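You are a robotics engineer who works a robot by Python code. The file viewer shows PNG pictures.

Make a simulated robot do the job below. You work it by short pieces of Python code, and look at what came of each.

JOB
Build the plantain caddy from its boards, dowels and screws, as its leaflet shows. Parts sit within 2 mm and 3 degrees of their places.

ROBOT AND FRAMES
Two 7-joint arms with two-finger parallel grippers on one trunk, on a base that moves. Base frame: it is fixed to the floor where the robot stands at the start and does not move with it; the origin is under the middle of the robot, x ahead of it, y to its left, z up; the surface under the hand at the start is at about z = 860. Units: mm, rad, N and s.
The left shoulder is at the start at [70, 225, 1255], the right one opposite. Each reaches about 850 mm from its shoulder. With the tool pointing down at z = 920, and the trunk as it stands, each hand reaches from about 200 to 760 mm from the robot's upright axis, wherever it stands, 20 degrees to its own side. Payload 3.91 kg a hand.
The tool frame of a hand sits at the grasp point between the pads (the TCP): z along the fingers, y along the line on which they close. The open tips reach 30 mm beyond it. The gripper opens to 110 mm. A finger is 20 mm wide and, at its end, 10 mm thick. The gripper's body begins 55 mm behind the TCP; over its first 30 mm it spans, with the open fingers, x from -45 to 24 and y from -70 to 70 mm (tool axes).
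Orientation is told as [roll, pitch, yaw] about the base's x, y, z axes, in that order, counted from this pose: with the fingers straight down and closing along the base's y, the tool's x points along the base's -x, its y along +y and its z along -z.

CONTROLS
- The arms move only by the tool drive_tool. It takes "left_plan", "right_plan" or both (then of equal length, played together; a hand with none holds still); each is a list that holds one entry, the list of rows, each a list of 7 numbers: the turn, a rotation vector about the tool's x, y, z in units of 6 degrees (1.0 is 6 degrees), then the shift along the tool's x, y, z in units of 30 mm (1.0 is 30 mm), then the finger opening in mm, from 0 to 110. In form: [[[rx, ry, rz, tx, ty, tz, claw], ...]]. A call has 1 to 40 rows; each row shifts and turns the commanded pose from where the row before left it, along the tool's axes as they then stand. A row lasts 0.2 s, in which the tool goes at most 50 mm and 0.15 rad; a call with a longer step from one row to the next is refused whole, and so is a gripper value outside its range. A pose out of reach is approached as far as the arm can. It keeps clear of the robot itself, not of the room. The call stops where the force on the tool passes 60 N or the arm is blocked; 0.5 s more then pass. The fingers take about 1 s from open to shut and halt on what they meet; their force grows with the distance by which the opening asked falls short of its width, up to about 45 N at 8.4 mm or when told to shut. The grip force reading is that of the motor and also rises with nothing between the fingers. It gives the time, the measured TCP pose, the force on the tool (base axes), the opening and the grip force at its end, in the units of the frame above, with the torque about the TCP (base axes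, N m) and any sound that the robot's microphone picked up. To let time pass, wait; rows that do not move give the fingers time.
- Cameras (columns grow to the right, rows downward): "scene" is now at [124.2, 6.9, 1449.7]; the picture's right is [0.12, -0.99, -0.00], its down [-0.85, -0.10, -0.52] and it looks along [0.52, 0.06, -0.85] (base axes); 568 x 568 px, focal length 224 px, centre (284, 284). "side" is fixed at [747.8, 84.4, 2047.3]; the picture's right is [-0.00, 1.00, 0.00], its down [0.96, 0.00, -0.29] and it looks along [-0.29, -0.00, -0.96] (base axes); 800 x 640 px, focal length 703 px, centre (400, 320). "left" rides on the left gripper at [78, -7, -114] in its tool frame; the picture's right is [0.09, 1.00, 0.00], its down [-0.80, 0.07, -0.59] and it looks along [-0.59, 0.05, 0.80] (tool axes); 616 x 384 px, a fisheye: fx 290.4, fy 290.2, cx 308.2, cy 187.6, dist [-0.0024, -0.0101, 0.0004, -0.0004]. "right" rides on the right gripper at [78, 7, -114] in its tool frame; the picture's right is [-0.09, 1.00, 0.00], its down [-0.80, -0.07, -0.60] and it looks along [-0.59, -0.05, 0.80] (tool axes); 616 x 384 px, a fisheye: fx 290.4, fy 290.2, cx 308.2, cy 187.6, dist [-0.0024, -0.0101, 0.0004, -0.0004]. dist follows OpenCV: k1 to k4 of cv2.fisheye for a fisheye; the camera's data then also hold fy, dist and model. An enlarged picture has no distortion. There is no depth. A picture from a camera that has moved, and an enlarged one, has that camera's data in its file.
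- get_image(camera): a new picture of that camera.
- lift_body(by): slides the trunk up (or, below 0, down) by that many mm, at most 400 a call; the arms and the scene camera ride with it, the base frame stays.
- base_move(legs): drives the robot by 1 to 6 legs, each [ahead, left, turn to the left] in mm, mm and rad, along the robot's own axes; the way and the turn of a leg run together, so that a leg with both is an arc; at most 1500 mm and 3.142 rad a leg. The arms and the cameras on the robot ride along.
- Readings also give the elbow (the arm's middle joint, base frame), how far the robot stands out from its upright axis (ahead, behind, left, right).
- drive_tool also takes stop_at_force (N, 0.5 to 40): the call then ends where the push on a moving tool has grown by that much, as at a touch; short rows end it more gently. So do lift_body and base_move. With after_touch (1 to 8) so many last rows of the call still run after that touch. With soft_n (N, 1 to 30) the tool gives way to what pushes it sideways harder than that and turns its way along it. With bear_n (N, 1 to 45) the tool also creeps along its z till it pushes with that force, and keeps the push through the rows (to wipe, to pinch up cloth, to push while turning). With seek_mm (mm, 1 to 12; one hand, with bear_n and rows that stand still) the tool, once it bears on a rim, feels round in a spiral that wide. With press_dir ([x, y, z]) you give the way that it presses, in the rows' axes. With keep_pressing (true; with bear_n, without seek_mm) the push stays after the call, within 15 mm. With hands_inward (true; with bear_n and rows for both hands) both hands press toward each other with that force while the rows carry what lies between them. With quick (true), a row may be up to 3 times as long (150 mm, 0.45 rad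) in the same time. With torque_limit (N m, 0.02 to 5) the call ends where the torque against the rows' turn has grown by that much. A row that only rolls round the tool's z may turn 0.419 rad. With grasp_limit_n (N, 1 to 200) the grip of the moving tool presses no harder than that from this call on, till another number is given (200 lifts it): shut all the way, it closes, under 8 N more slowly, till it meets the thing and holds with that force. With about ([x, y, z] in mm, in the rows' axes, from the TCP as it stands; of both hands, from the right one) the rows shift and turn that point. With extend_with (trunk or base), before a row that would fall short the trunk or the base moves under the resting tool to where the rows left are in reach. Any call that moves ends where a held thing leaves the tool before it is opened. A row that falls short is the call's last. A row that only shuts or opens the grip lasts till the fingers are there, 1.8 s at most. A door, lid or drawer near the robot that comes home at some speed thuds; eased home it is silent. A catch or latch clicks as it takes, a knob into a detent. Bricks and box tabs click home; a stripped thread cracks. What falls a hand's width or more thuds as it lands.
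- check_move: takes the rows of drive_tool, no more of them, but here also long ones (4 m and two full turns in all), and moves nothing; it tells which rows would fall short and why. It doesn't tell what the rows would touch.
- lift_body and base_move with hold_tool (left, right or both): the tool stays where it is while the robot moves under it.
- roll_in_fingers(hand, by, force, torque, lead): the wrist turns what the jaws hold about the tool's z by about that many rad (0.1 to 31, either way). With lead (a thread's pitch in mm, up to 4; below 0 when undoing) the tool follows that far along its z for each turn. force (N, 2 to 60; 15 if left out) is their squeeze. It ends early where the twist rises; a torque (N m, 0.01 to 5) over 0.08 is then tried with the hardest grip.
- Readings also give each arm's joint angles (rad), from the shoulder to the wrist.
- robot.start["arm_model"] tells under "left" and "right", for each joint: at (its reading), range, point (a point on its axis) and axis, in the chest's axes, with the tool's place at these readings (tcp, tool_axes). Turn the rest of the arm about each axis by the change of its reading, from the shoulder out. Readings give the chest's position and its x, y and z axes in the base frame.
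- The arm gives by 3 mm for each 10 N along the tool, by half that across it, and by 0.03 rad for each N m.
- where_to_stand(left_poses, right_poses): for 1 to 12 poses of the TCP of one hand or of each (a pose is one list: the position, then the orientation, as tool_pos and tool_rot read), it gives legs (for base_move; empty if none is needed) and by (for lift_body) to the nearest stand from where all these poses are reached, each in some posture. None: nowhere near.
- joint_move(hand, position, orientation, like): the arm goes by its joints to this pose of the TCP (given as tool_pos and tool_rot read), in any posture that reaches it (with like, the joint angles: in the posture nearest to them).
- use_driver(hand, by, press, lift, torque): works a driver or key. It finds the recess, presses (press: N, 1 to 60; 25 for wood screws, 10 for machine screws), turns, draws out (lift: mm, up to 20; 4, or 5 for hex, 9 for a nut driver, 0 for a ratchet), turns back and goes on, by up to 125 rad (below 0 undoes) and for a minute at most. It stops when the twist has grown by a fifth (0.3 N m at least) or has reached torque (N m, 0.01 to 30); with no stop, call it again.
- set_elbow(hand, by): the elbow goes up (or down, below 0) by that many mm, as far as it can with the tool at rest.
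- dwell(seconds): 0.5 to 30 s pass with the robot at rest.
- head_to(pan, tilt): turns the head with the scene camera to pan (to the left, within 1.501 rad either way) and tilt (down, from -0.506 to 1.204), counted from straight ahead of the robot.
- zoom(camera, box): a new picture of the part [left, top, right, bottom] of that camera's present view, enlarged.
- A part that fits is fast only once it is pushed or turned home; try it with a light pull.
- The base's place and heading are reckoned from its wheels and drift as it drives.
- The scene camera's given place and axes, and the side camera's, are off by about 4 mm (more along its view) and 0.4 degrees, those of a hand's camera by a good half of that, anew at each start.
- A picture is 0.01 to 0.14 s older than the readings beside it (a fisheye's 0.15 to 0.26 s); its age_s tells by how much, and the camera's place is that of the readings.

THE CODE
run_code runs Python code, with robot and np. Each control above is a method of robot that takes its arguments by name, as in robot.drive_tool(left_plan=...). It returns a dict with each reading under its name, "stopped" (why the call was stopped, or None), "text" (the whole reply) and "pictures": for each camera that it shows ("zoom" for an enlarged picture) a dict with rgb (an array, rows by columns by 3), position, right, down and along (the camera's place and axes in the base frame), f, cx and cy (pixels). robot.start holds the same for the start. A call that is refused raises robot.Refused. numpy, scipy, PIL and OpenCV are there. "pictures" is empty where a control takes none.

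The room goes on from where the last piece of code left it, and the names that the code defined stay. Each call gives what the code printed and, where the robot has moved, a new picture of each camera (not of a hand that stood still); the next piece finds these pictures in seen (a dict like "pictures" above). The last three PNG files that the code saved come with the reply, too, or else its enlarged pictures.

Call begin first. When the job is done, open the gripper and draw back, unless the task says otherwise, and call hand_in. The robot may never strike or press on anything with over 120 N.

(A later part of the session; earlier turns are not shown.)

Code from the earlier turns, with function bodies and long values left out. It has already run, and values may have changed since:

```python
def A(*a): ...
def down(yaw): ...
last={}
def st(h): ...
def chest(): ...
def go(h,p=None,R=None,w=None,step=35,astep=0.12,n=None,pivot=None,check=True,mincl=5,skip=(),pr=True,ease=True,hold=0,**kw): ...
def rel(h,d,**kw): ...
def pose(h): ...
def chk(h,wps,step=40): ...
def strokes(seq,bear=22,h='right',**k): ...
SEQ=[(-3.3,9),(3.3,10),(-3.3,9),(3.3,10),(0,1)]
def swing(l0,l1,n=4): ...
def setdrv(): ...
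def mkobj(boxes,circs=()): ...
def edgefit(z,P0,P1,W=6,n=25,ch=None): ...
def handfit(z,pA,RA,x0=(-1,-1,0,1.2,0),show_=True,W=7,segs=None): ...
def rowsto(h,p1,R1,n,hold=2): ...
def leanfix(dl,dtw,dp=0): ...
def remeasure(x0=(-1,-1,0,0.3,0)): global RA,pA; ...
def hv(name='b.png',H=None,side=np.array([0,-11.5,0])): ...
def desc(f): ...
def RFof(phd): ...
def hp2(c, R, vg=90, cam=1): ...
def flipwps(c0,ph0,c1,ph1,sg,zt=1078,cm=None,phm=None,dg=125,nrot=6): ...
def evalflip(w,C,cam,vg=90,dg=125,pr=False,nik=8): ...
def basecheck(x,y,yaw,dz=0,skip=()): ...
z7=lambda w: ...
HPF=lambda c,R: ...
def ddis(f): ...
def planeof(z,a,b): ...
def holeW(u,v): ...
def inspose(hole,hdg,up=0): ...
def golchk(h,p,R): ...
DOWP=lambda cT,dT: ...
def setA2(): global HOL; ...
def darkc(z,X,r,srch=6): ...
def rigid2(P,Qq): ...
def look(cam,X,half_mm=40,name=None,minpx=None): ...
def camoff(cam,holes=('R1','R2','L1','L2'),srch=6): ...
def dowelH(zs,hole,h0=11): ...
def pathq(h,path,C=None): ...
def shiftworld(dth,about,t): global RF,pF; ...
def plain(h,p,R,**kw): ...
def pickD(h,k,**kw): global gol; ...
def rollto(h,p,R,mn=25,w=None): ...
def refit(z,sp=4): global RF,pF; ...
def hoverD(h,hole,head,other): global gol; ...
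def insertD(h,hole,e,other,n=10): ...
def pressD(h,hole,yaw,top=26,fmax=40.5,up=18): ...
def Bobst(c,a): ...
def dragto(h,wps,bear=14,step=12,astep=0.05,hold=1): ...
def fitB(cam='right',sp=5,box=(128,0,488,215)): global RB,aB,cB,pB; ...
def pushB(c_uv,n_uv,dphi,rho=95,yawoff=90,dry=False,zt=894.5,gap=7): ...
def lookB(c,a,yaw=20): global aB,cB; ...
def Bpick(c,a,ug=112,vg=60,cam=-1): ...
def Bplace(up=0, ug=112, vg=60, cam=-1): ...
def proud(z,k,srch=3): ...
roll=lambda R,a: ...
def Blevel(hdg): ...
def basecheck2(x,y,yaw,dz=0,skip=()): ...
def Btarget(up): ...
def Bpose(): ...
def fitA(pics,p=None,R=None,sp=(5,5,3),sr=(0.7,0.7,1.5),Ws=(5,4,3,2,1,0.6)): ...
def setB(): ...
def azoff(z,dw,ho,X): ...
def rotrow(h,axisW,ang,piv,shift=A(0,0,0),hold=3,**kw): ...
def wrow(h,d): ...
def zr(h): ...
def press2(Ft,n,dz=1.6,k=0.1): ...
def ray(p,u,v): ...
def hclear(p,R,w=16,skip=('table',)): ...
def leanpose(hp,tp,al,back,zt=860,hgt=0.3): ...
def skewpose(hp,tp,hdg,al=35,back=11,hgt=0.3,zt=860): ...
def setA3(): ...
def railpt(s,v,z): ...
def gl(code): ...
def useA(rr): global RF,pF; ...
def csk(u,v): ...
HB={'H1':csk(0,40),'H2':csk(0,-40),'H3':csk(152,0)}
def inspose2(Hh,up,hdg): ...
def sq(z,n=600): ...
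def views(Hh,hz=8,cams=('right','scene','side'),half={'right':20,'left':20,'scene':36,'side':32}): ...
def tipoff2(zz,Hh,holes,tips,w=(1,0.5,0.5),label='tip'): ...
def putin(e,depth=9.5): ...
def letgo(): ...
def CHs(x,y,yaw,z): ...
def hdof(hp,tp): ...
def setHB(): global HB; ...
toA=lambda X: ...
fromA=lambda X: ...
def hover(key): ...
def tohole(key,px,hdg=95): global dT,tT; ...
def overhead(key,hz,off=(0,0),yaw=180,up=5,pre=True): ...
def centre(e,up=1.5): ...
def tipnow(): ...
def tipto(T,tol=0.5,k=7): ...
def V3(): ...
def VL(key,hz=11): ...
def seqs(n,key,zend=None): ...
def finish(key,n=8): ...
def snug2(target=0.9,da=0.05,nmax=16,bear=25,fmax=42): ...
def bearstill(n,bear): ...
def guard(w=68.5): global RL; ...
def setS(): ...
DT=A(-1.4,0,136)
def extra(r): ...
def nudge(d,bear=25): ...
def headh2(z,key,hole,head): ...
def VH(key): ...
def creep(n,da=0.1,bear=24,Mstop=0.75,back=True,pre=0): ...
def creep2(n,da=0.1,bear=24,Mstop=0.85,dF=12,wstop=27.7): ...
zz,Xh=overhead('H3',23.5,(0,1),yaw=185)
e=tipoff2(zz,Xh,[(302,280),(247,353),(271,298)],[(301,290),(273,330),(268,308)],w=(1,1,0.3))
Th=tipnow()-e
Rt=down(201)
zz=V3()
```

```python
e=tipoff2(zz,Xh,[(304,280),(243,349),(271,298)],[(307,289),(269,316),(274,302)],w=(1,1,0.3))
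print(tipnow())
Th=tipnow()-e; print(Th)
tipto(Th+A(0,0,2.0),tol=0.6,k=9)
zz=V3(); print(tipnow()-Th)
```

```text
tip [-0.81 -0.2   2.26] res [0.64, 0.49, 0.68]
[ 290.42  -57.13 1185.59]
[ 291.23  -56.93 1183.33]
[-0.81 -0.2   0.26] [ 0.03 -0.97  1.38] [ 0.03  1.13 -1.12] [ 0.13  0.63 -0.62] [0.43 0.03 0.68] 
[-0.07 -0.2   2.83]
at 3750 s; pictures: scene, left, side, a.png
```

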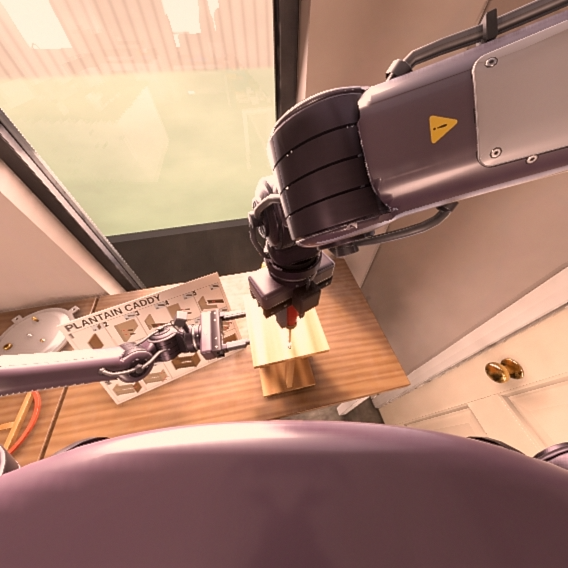

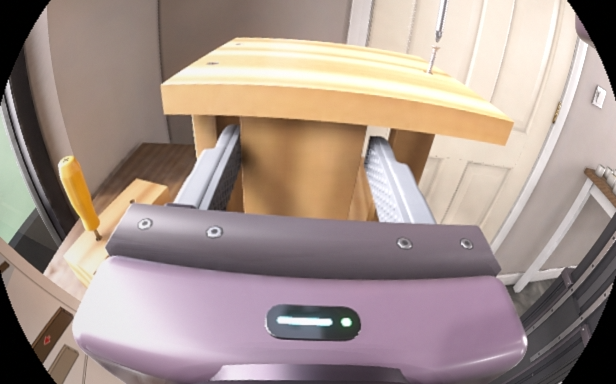

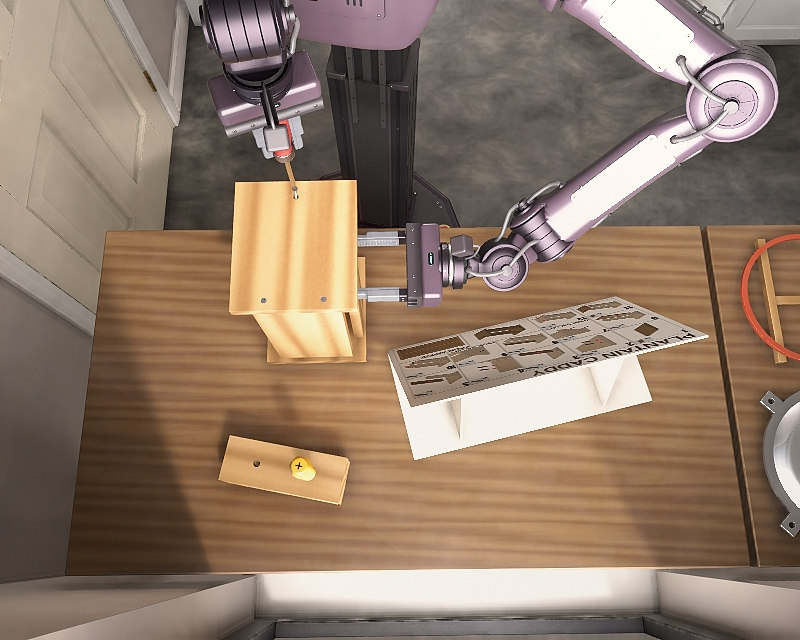

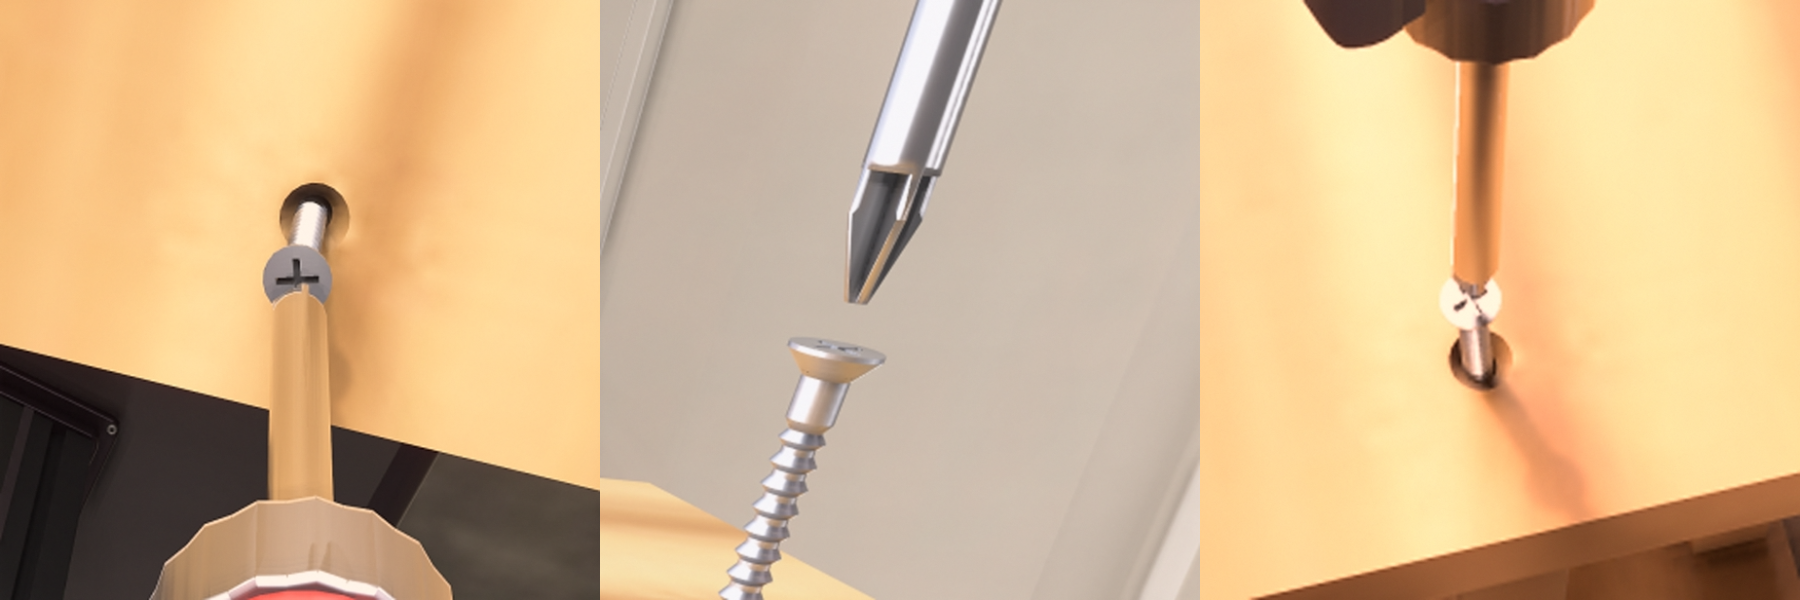

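```python
r=rel('right',A(0,0,-6.5),n=7,hold=1,check=False,stop_at_force=4)
print(tipnow()-Th)
zz=V3()
```

```text
>>  / stopped in row 7 (right hand): the force on the tool changed by as much as was asked; the commanded pose now lies on the row's line, as far along as the tool got
right p [ 294.3  -57.6 1316.9] z [-0.004, 0.0, -1.0] y [0.361, -0.932, -0.002] F [-0.3, -0.9, -1.0] M [0.0, -0.03, 0.02] w 26.2 g 45.2 | q [2.61, 0.26, -1.98, 2.17, -0.87, 0.76, -0.15] el [149.0, -314.0, 1682.0] | STOP stopped in row 7 (right hand): the force on the tool changed by as much as was asked; the commanded pose now lies on the row's line, as far along as the tool got
[ 1.16 -1.12 -2.43]
at 3752 s; pictures: scene, right, side, a.png
```

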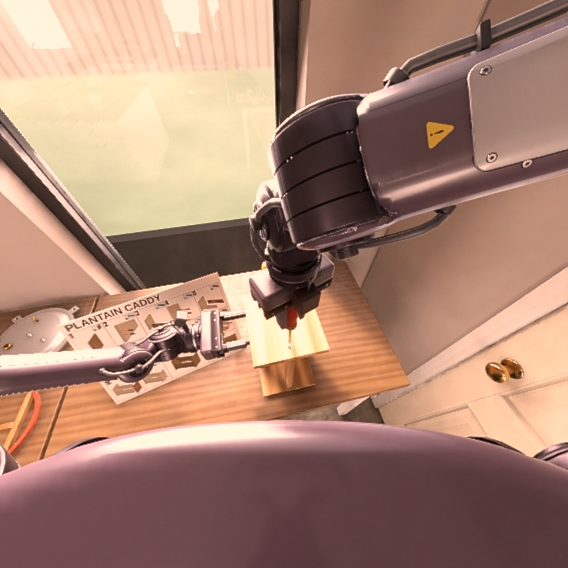

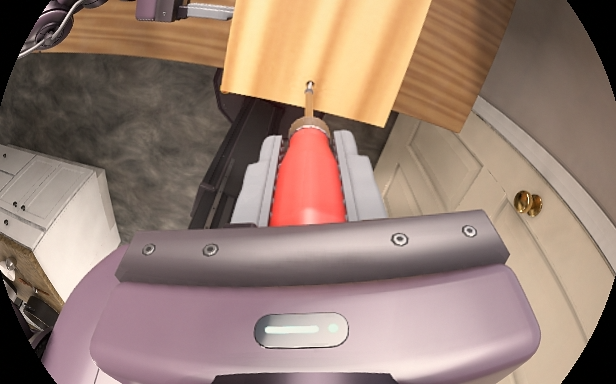

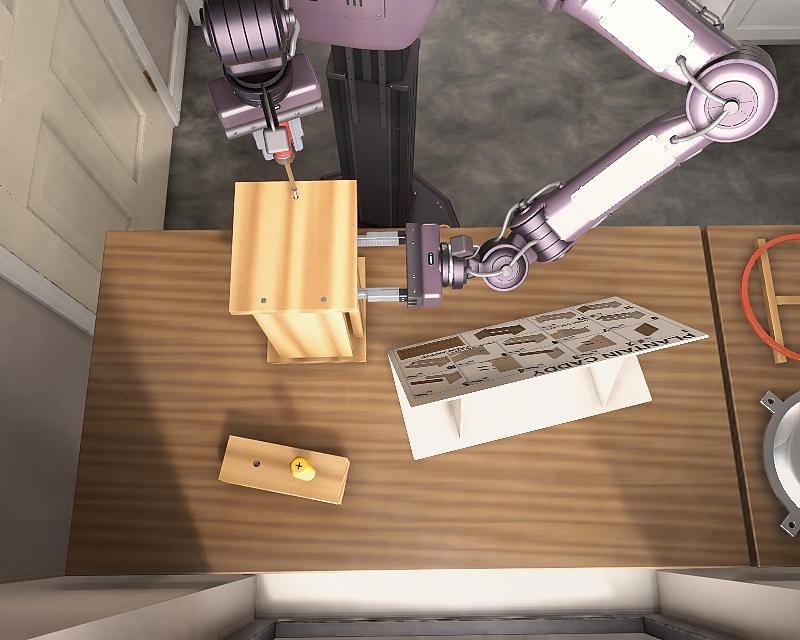

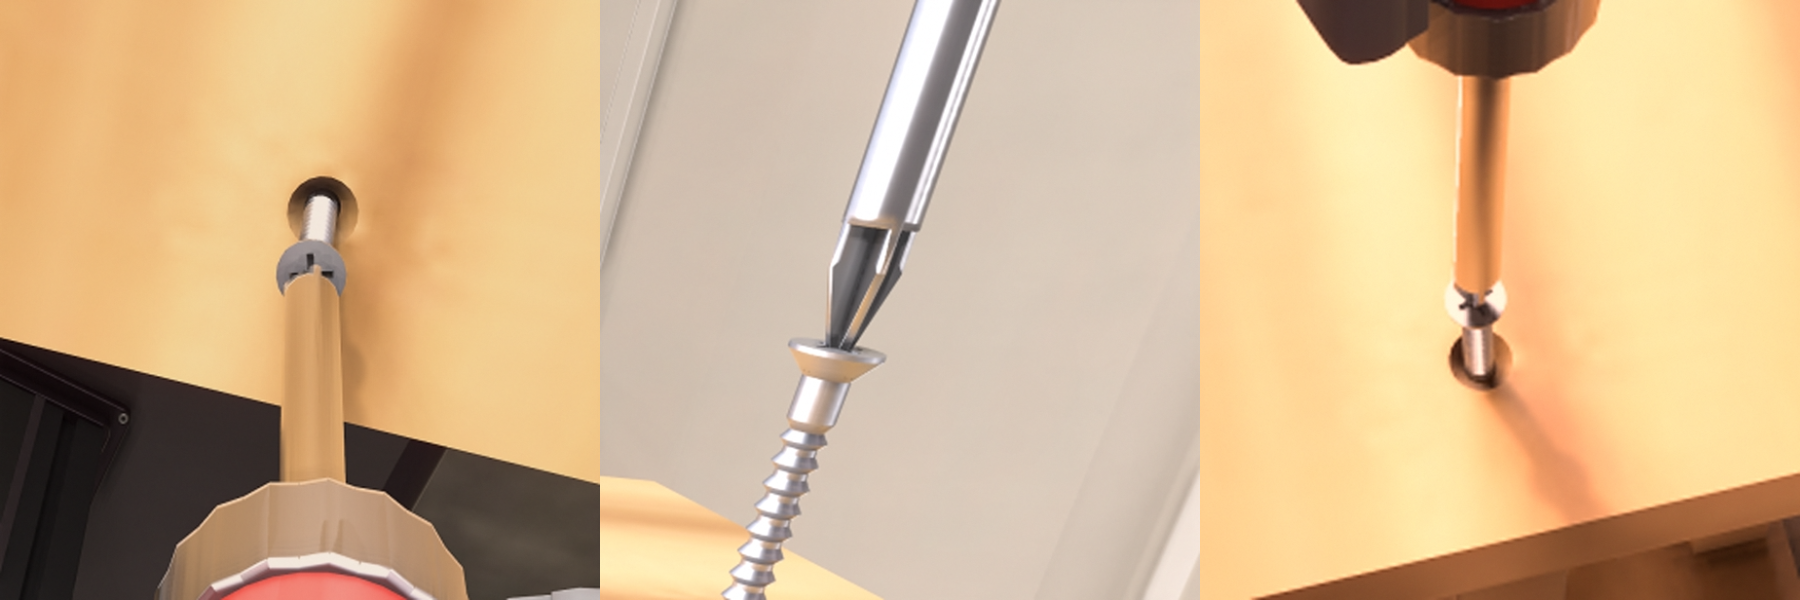

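```python
print(SEQ, last['robot x, y, heading'], chest())
p,Rn=pose('right')
for yw in (270,250,230,215,180,150,120,90,60,30):
    Rt=down(yw); 
    print(yw,end=' '); chk('right',[(p+A(0,0,-20),Rt)])
print({k:v for k,v in last.items() if 'stand' in k or 'out' in k or 'chest' in k})
print(robot.start['arm_model']['right'].keys() if isinstance(robot.start['arm_model']['right'],dict) else robot.start['arm_model']['right'])
```

```text
[(-3.3, 9), (3.3, 10), (-3.3, 9), (3.3, 10), (0, 1)] [-21.9, 10.3, -0.187] (array([ -15.3,   11.6, 1433.6]), array([[ 0.98,  0.19,  0.  ],
       [-0.19,  0.98,  0.  ],
       [-0.  , -0.  ,  1.  ]]))
270 9 every row is in reach {'ok': True, 'cl': (167, 's317'), 'sc': 33, 'mg': 0.27}
250 7 every row is in reach {'ok': True, 'cl': (167, 's317'), 'sc': 34, 'mg': 0.31}
230 4 every row is in reach {'ok': True, 'cl': (167, 's317'), 'sc': 34, 'mg': 0.32}
215 2 every row is in reach {'ok': True, 'cl': (167, 's317'), 'sc': 34, 'mg': 0.33}
180 3 every row is in reach {'ok': True, 'cl': (167, 's317'), 'sc': 35, 'mg': 0.34}
150 7 every row is in reach {'ok': True, 'cl': (167, 's317'), 'sc': 36, 'mg': 0.34}
120 11 every row is in reach {'ok': True, 'cl': (167, 's317'), 'sc': 37, 'mg': 0.35}
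90 14 every row is in reach {'ok': True, 'cl': (167, 's317'), 'sc': 38, 'mg': 0.35}
60 18 every row is in reach {'ok': True, 'cl': (167, 's317'), 'sc': 39, 'mg': 0.29}
30 22 every row is in reach {'ok': True, 'cl': (167, 's317'), 'sc': 39, 'mg': 0.24}
{'stands out': [439.0, 265.0, 572.0, 357.0], 'chest position': [-15.3, 11.6, 1433.6], 'chest axes': [[0.9819, -0.1894, -0.0032], [0.1894, 0.9819, -0.0014], [0.0034, 0.0007, 1.0]], "left joints allow a turn about the tool's z of": [0.873, -5.411], "right joints allow a turn about the tool's z of": [3.316, -2.967], 'left hand out of reach, approached as far as the arm can': 'row 1'}
dict_keys(['at', 'range', 'point', 'axis', 'slides', 'tcp', 'tool_axes'])
at 3752 s; pictures: scene, side
```

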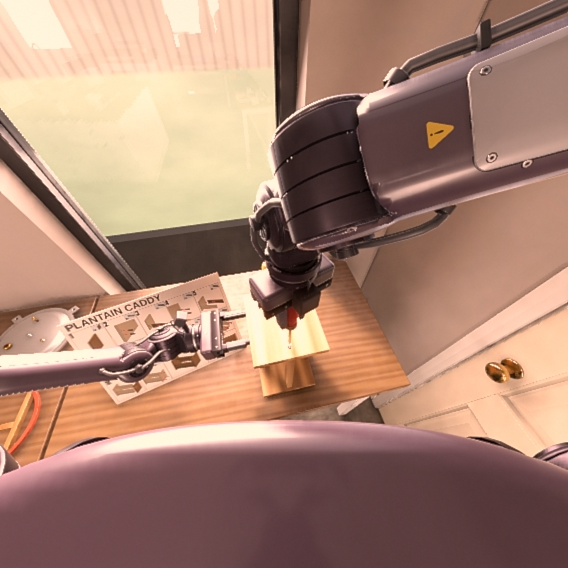

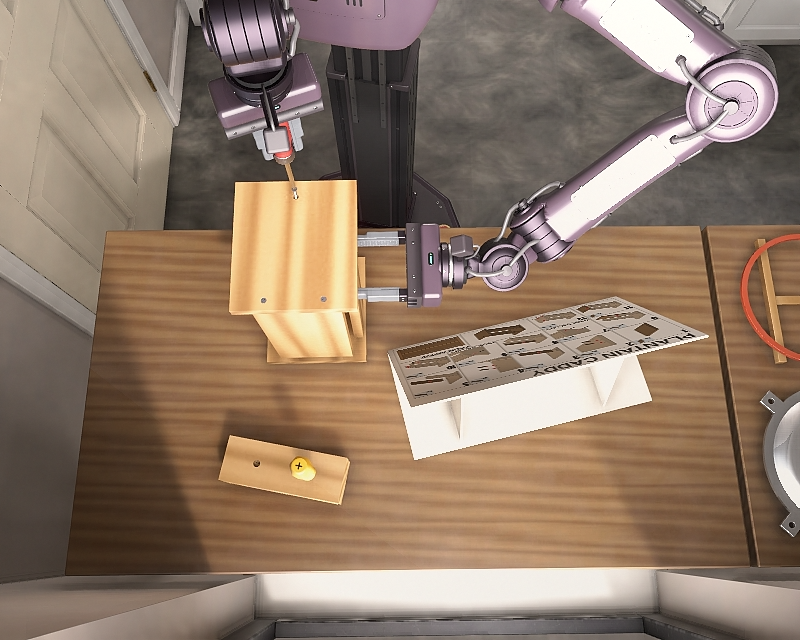

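```python
strokes([(0,5),(2.2,14),(0,2)],bear=22)
print(tipnow()-HB['H3'])
z=VL('H3',11)
```

```text
right p [ 293.   -56.3 1316. ] z [0.007, -0.005, -1.0] y [-0.968, 0.251, -0.008] F [-0.5, -1.7, 20.8] M [-0.22, 0.01, 0.05] w 26.2 g 45.0 | q [2.32, 0.31, -1.72, 2.14, -1.24, 0.64, 1.94] el [205.0, -337.0, 1632.0] 
[ 1.82  3.28 18.  ]
at 3756 s; pictures: scene, right, left, side, a.png
```

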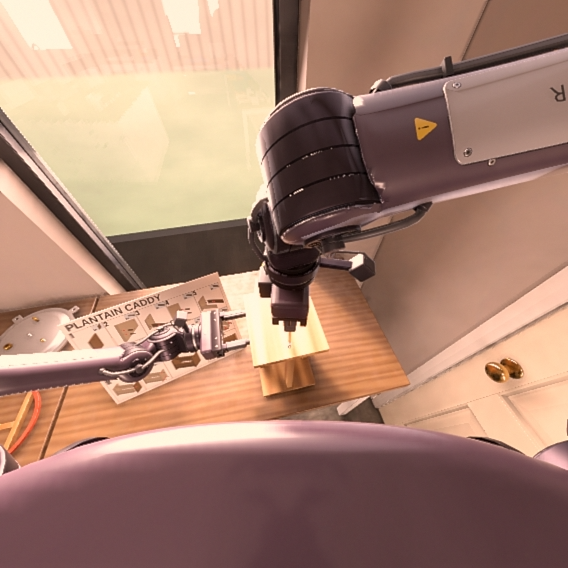

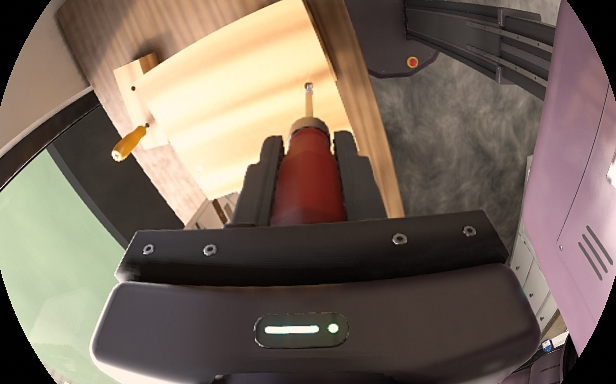

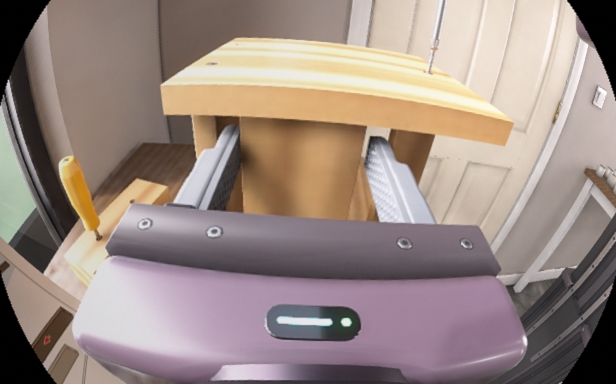

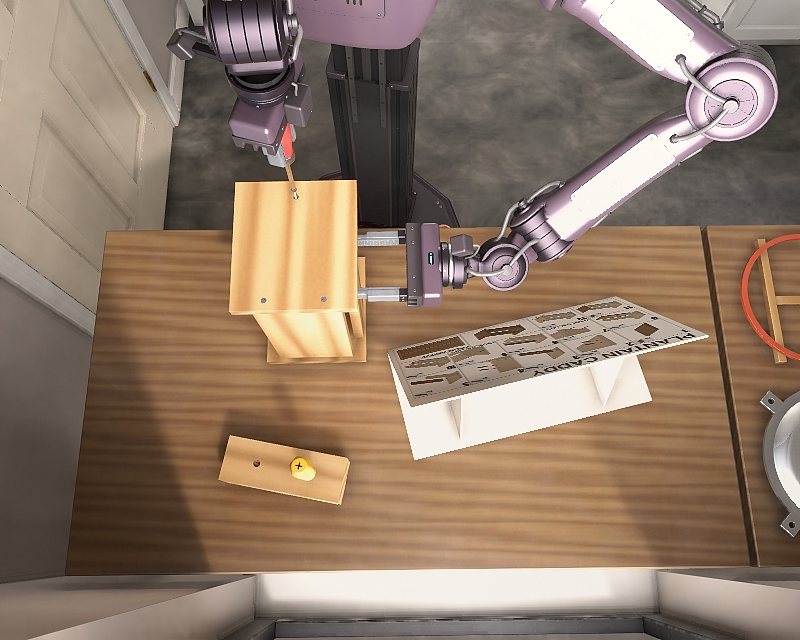

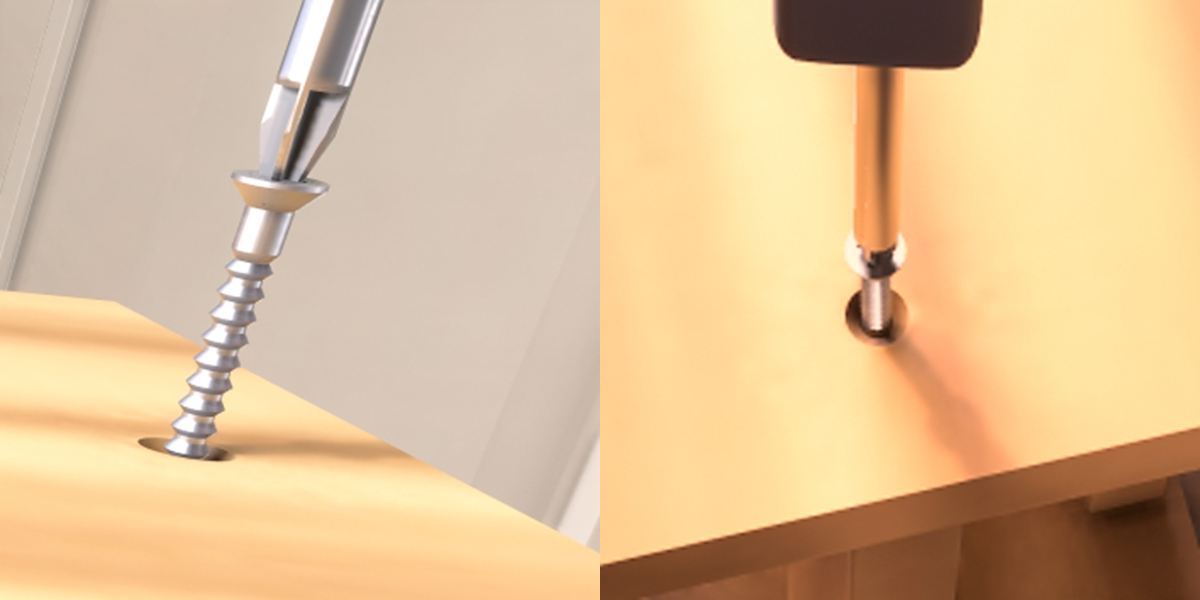

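```python
seqs(2,'H3')
z=VL('H3',11)
```

```text
right p [ 294.8  -57.2 1313.9] z [0.002, -0.008, -1.0] y [-0.967, 0.256, -0.004] F [-0.2, -2.3, 23.2] M [-0.33, 0.01, 0.12] w 26.2 g 44.9 | q [2.09, 0.31, -1.52, 2.1, -1.5, 0.53, 1.89] el [240.0, -343.0, 1580.0] 
   tip [ 3.   2.  15.9] L [ 1.8  0.  -0.4] [0.03 0.   0.02] 
right p [ 294.3  -58.4 1312.1] z [0.002, -0.006, -1.0] y [-0.968, 0.252, -0.003] F [0.2, -1.0, 23.5] M [-0.3, 0.0, 0.18] w 26.3 g 45.4 | q [2.09, 0.32, -1.52, 2.11, -1.5, 0.52, 1.89] el [242.0, -345.0, 1579.0] 
   tip [ 2.4  1.1 14.1] L [ 2.8  0.2 -0.5] [-0.05 -0.02  0.04]
at 3773 s; pictures: scene, right, left, side, a.png
```

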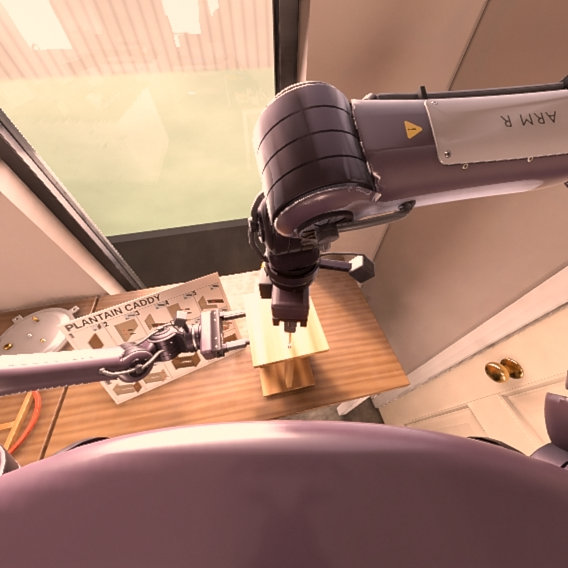

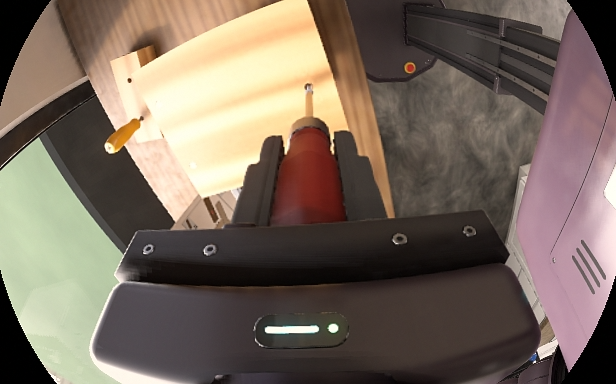

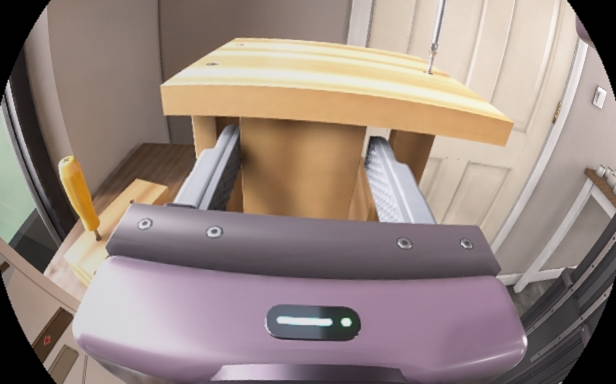

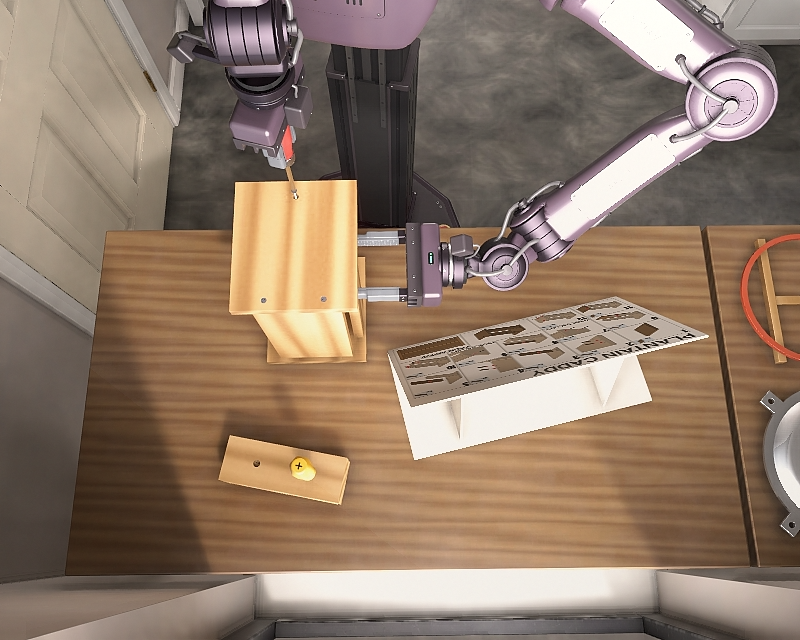

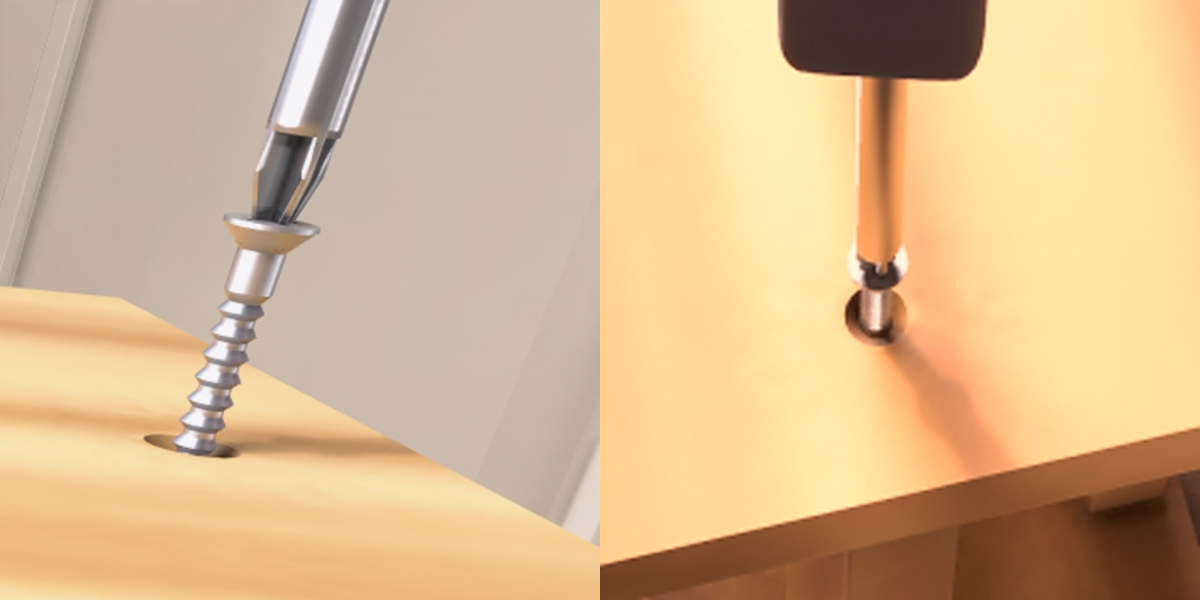

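```python
seqs(3,'H3')
z=VL('H3',8); st('left')
```

```text
right p [ 293.   -57.7 1311. ] z [0.004, -0.005, -1.0] y [-0.967, 0.254, -0.005] F [-0.4, -1.8, 23.8] M [-0.29, -0.05, 0.22] w 26.3 g 44.5 | q [2.08, 0.32, -1.52, 2.11, -1.49, 0.52, 1.89] el [242.0, -345.0, 1577.0] 
   tip [ 1.4  1.8 13. ] L [1.4 0.1 0.1] [ 0.01 -0.01  0.08] 
right p [ 293.5  -56.7 1307.6] z [0.005, -0.009, -1.0] y [-0.967, 0.253, -0.007] F [0.0, -3.1, 24.0] M [-0.33, -0.04, 0.25] w 26.3 g 45.0 | q [2.08, 0.31, -1.52, 2.11, -1.5, 0.51, 1.89] el [242.0, -345.0, 1573.0] 
   tip [2.1 2.4 9.6] L [ 1.9 -0.2 -0.4] [0.   0.03 0.  ] 
right p [ 294.3  -56.3 1307. ] z [0.004, -0.01, -1.0] y [-0.968, 0.25, -0.006] F [0.7, -3.0, 24.7] M [-0.37, -0.03, 0.33] w 26.3 g 45.2 | q [2.07, 0.31, -1.52, 2.11, -1.5, 0.5, 1.89] el [245.0, -344.0, 1571.0] 
   tip [2.7 2.6 9. ] L [1.1 0.9 0.4] [-0.02  0.01  0.04] 
left p [ 381.82   43.18 1123.04] z [0.037, -0.999, -0.001] y [-0.999, -0.037, -0.001] F [1.1, 0.9, 0.4] M [-0.02, 0.01, 0.04] w 69.2 g 1.0 | q [1.1, 1.18, -2.1, 1.89, 0.51, 0.7, -2.16] el [254.0, 464.0, 1366.0]
at 3798 s; pictures: scene, right, left, side, a.png
```

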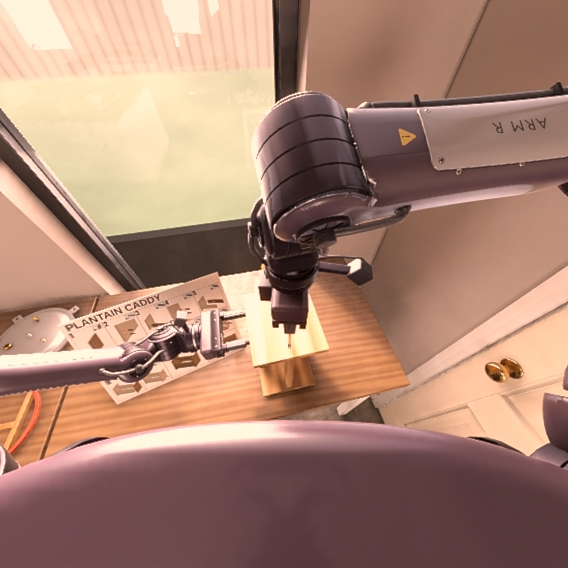

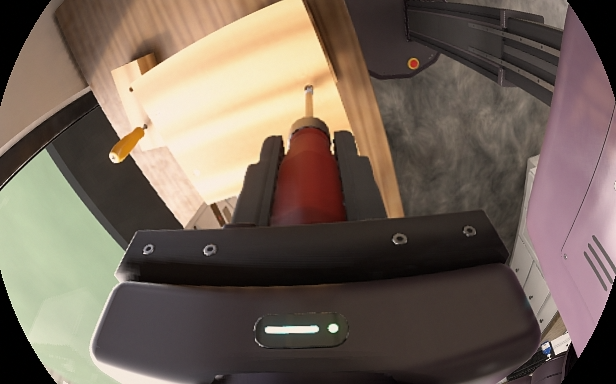

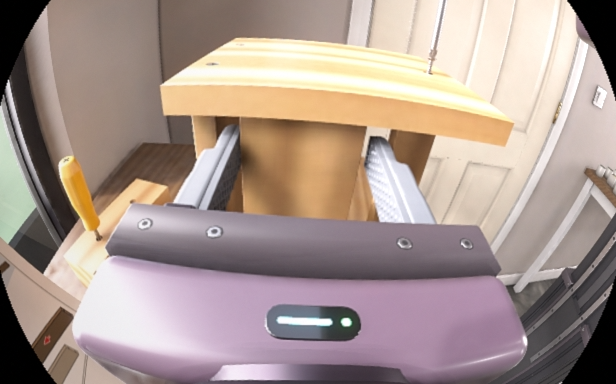

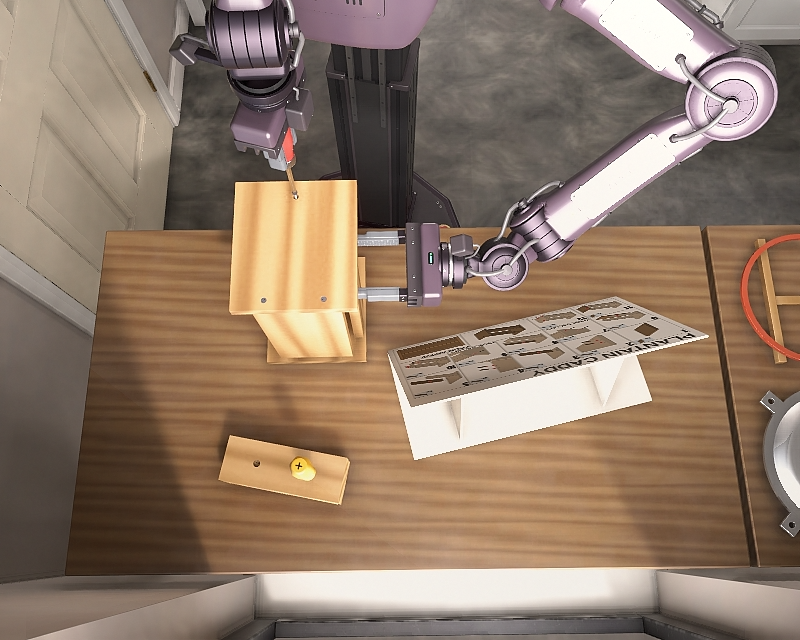

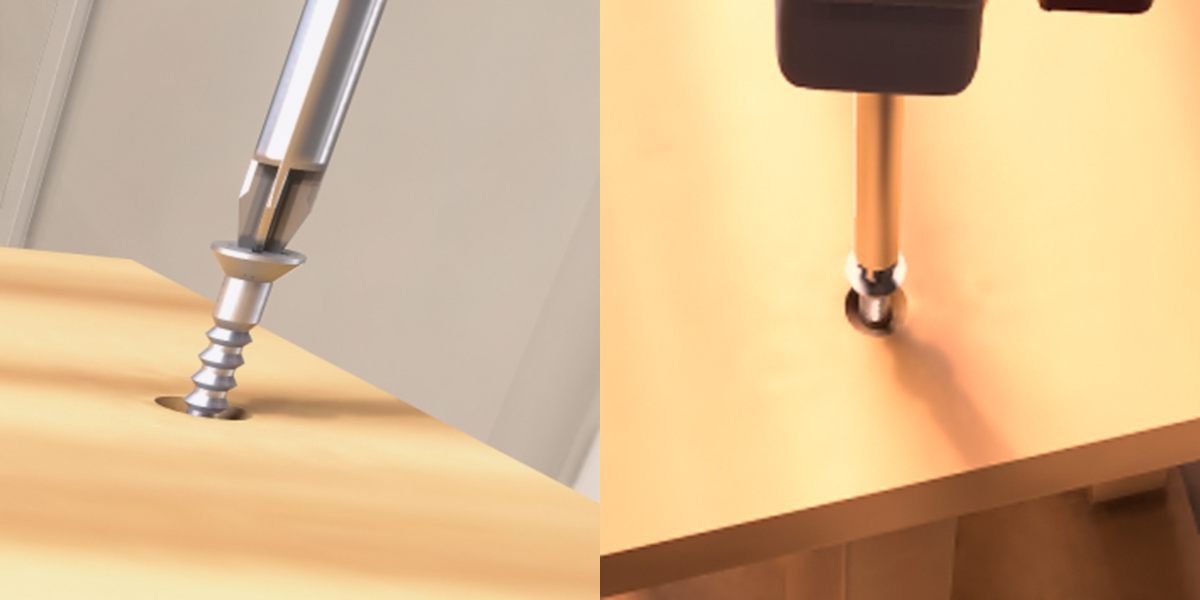

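```python
print(headh2(z,'H3',(203,408),(259,253)))
nudge(A(0,-0.8,0))
seqs(3,'H3')
z=VL('H3',5); st('left')
```

```text
12.644737939298107
F [ 0.1 -1.7 23.4] M [-0.29 -0.01  0.22] L [ 1.7 -0.3 -0.1]
right p [ 292.9  -57.5 1304.4] z [0.004, -0.005, -1.0] y [-0.967, 0.254, -0.005] F [0.0, -0.9, 24.0] M [-0.23, -0.05, 0.3] w 26.3 g 45.2 | q [2.07, 0.32, -1.52, 2.12, -1.49, 0.5, 1.89] el [246.0, -348.0, 1572.0] 
   tip [1.3 2.  6.4] L [2.  0.  0.7] [-0.01 -0.03  0.04] 
right p [ 293.1  -58.7 1303.7] z [0.004, -0.004, -1.0] y [-0.969, 0.246, -0.005] F [0.2, -2.5, 23.6] M [-0.25, -0.01, 0.36] w 26.3 g 45.3 | q [2.06, 0.32, -1.52, 2.12, -1.49, 0.49, 1.89] el [241.0, -347.0, 1571.0] 
   tip [1.5 1.  5.7] L [ 1.8  0.5 -1.2] [0.   0.01 0.04] 
right p [ 293.1  -58.5 1302.1] z [0.003, -0.007, -1.0] y [-0.969, 0.247, -0.005] F [0.4, -1.8, 23.7] M [-0.3, -0.05, 0.34] w 26.2 g 45.1 | q [2.06, 0.31, -1.52, 2.12, -1.49, 0.49, 1.89] el [245.0, -342.0, 1572.0] 
   tip [1.4 0.8 4.1] L [1.4 0.4 0.4] [0.05 0.04 0.06] 
left p [ 381.73   43.22 1122.95] z [0.035, -0.999, -0.001] y [-0.999, -0.035, -0.001] F [1.4, 0.4, 0.4] M [0.05, 0.04, 0.06] w 69.2 g 1.1 | q [1.1, 1.18, -2.1, 1.89, 0.51, 0.7, -2.16] el [254.0, 464.0, 1366.0]
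at 3824 s; pictures: scene, right, left, side, a.png
```

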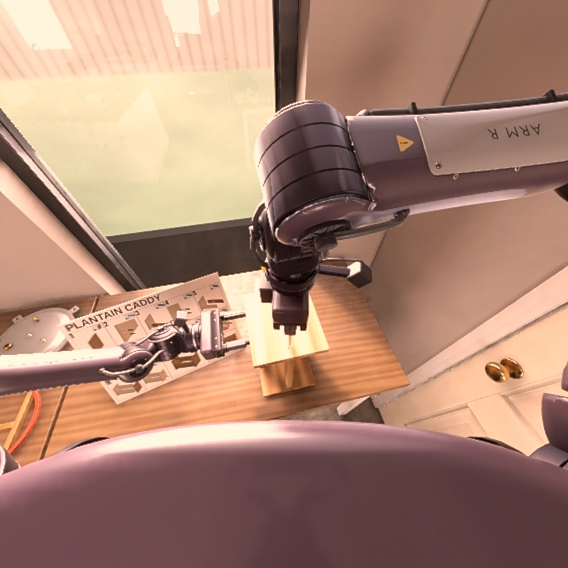

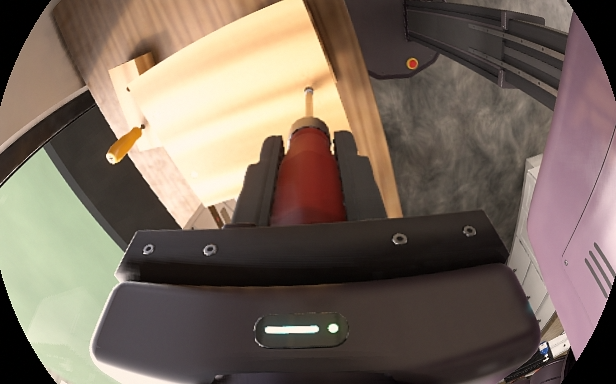

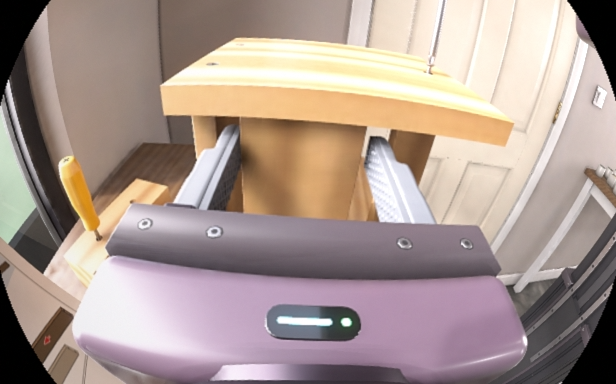

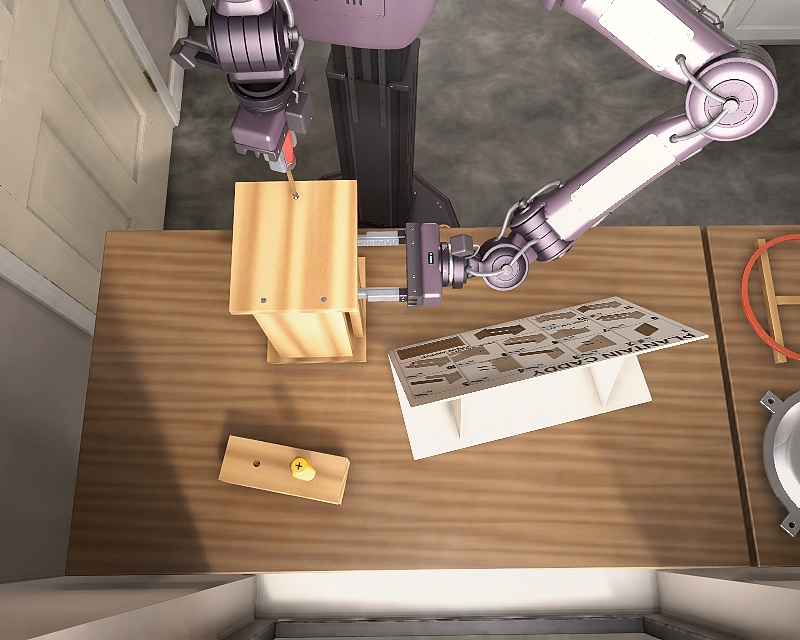

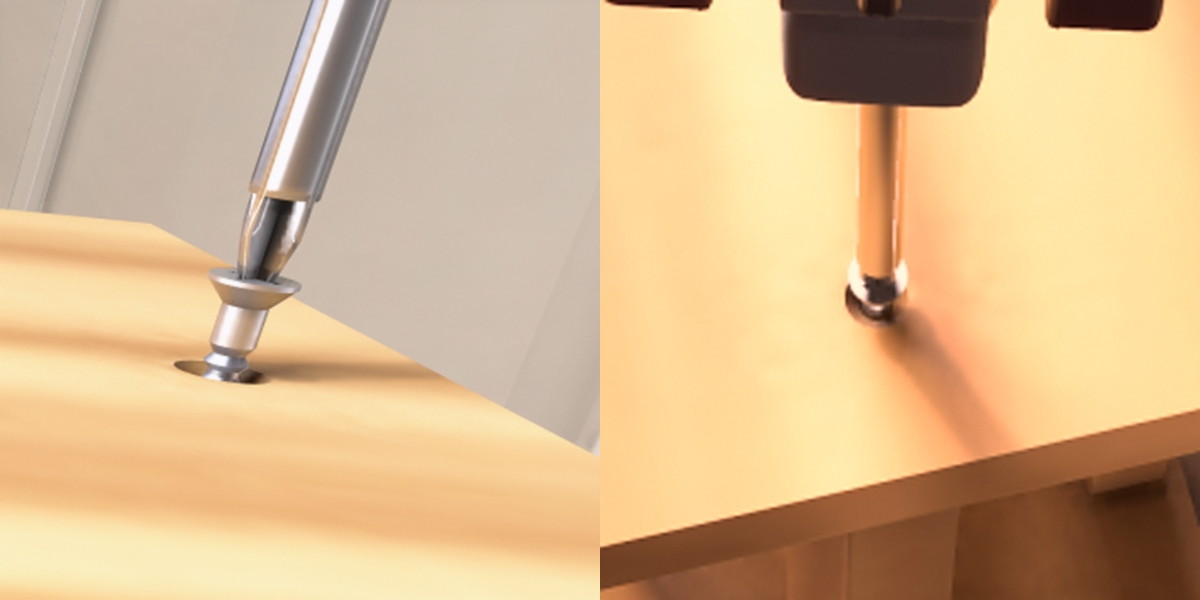

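```python
print(headh2(z,'H3',(220,372),(255,280)))
seqs(2,'H3')
z=VH('H3')
```

```text
7.649132849593009
right p [ 293.6  -58.3 1300. ] z [0.005, -0.001, -1.0] y [-0.969, 0.245, -0.005] F [-1.0, -1.3, 23.8] M [-0.23, -0.11, 0.09] w 26.2 g 45.1 | q [2.05, 0.32, -1.52, 2.12, -1.49, 0.48, 1.89] el [247.0, -349.0, 1569.0] 
   tip [2.1 1.8 2. ] L [ 2.5  1.  -0.1] [0.   0.   0.04] 
right p [ 292.6  -57.  1299.3] z [0.005, -0.006, -1.0] y [-0.97, 0.244, -0.006] F [0.6, -1.1, 24.5] M [-0.29, -0.07, 0.43] w 26.2 g 44.9 | q [2.05, 0.31, -1.53, 2.12, -1.49, 0.48, 1.89] el [248.0, -346.0, 1567.0] 
   tip [1.1 2.4 1.3] L [ 1.2  0.5 -0.7] [0.02 0.02 0.  ]
at 3840 s; pictures: scene, right, side, a.png
```

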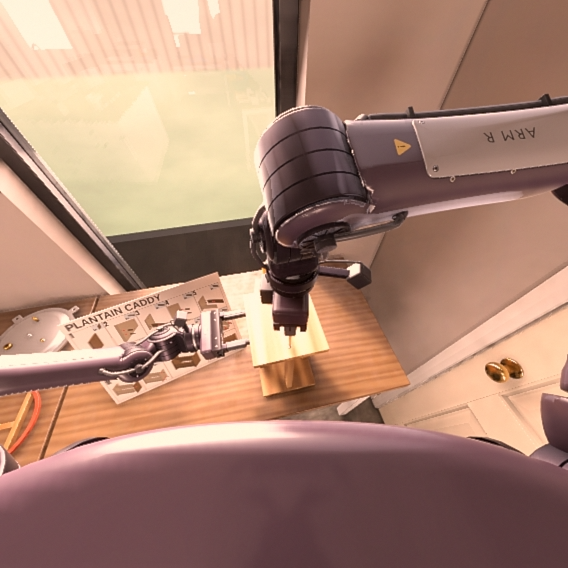

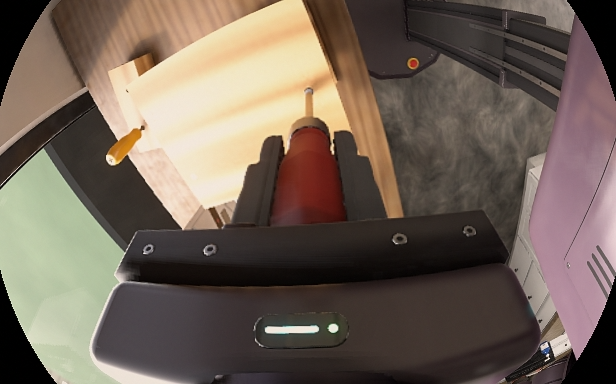

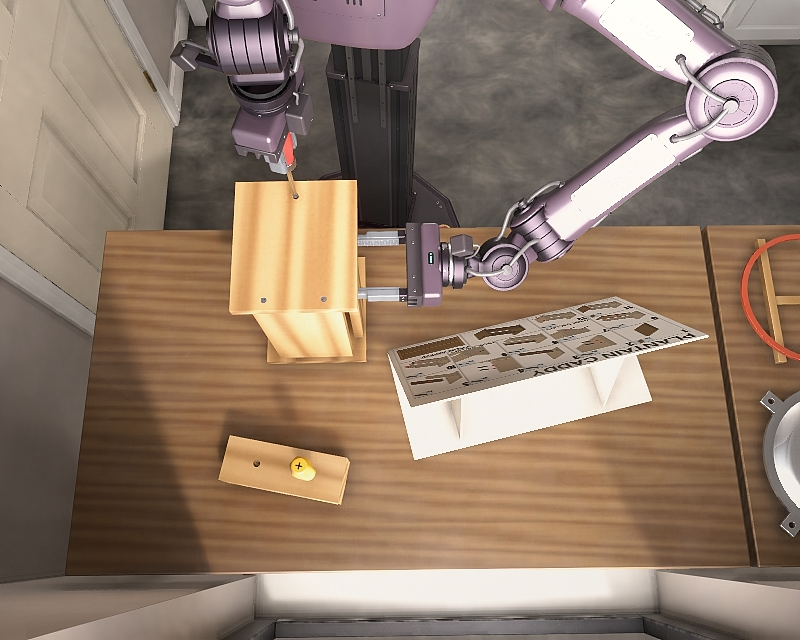

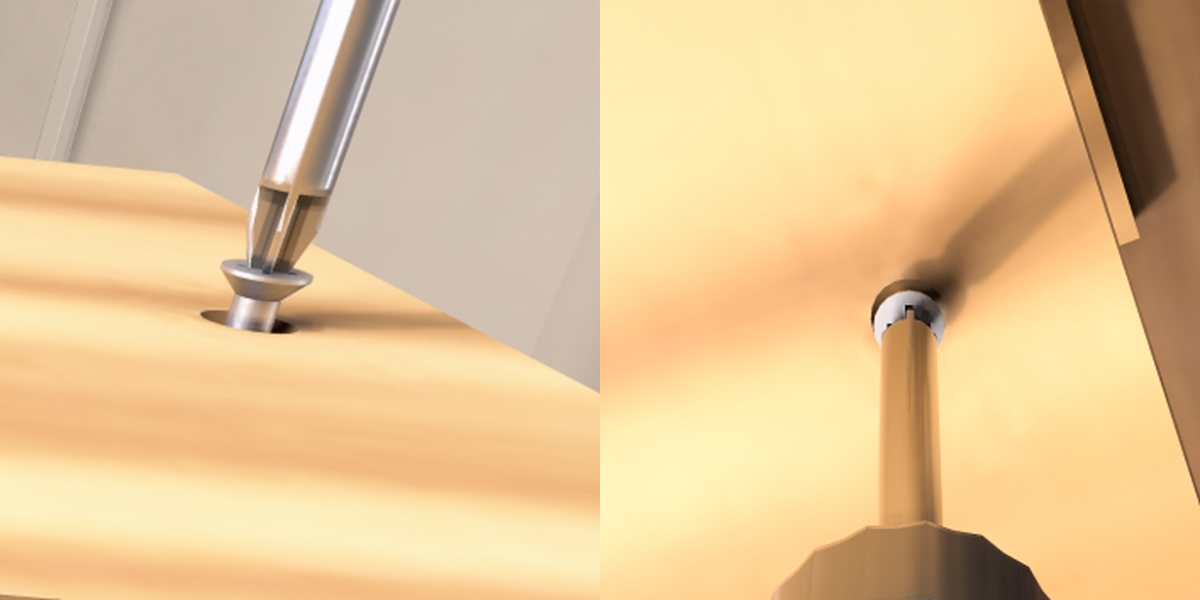

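```python
print(headh2(z,'H3',(249,322),(267,271)))
seqs(1,'H3')
z=VH('H3')
```

```text
4.2643833798202255
right p [ 292.7  -57.5 1297.2] z [0.007, -0.002, -1.0] y [-0.969, 0.248, -0.007] F [0.5, -1.8, 24.3] M [-0.26, -0.07, 0.49] w 26.2 g 45.2 | q [2.04, 0.32, -1.53, 2.12, -1.49, 0.47, 1.89] el [249.0, -346.0, 1565.0] 
   tip [ 1.5  2.5 -0.8] L [ 1.7  0.8 -0.3] [0.01 0.05 0.04]
at 3849 s; pictures: scene, left, side, a.png
```

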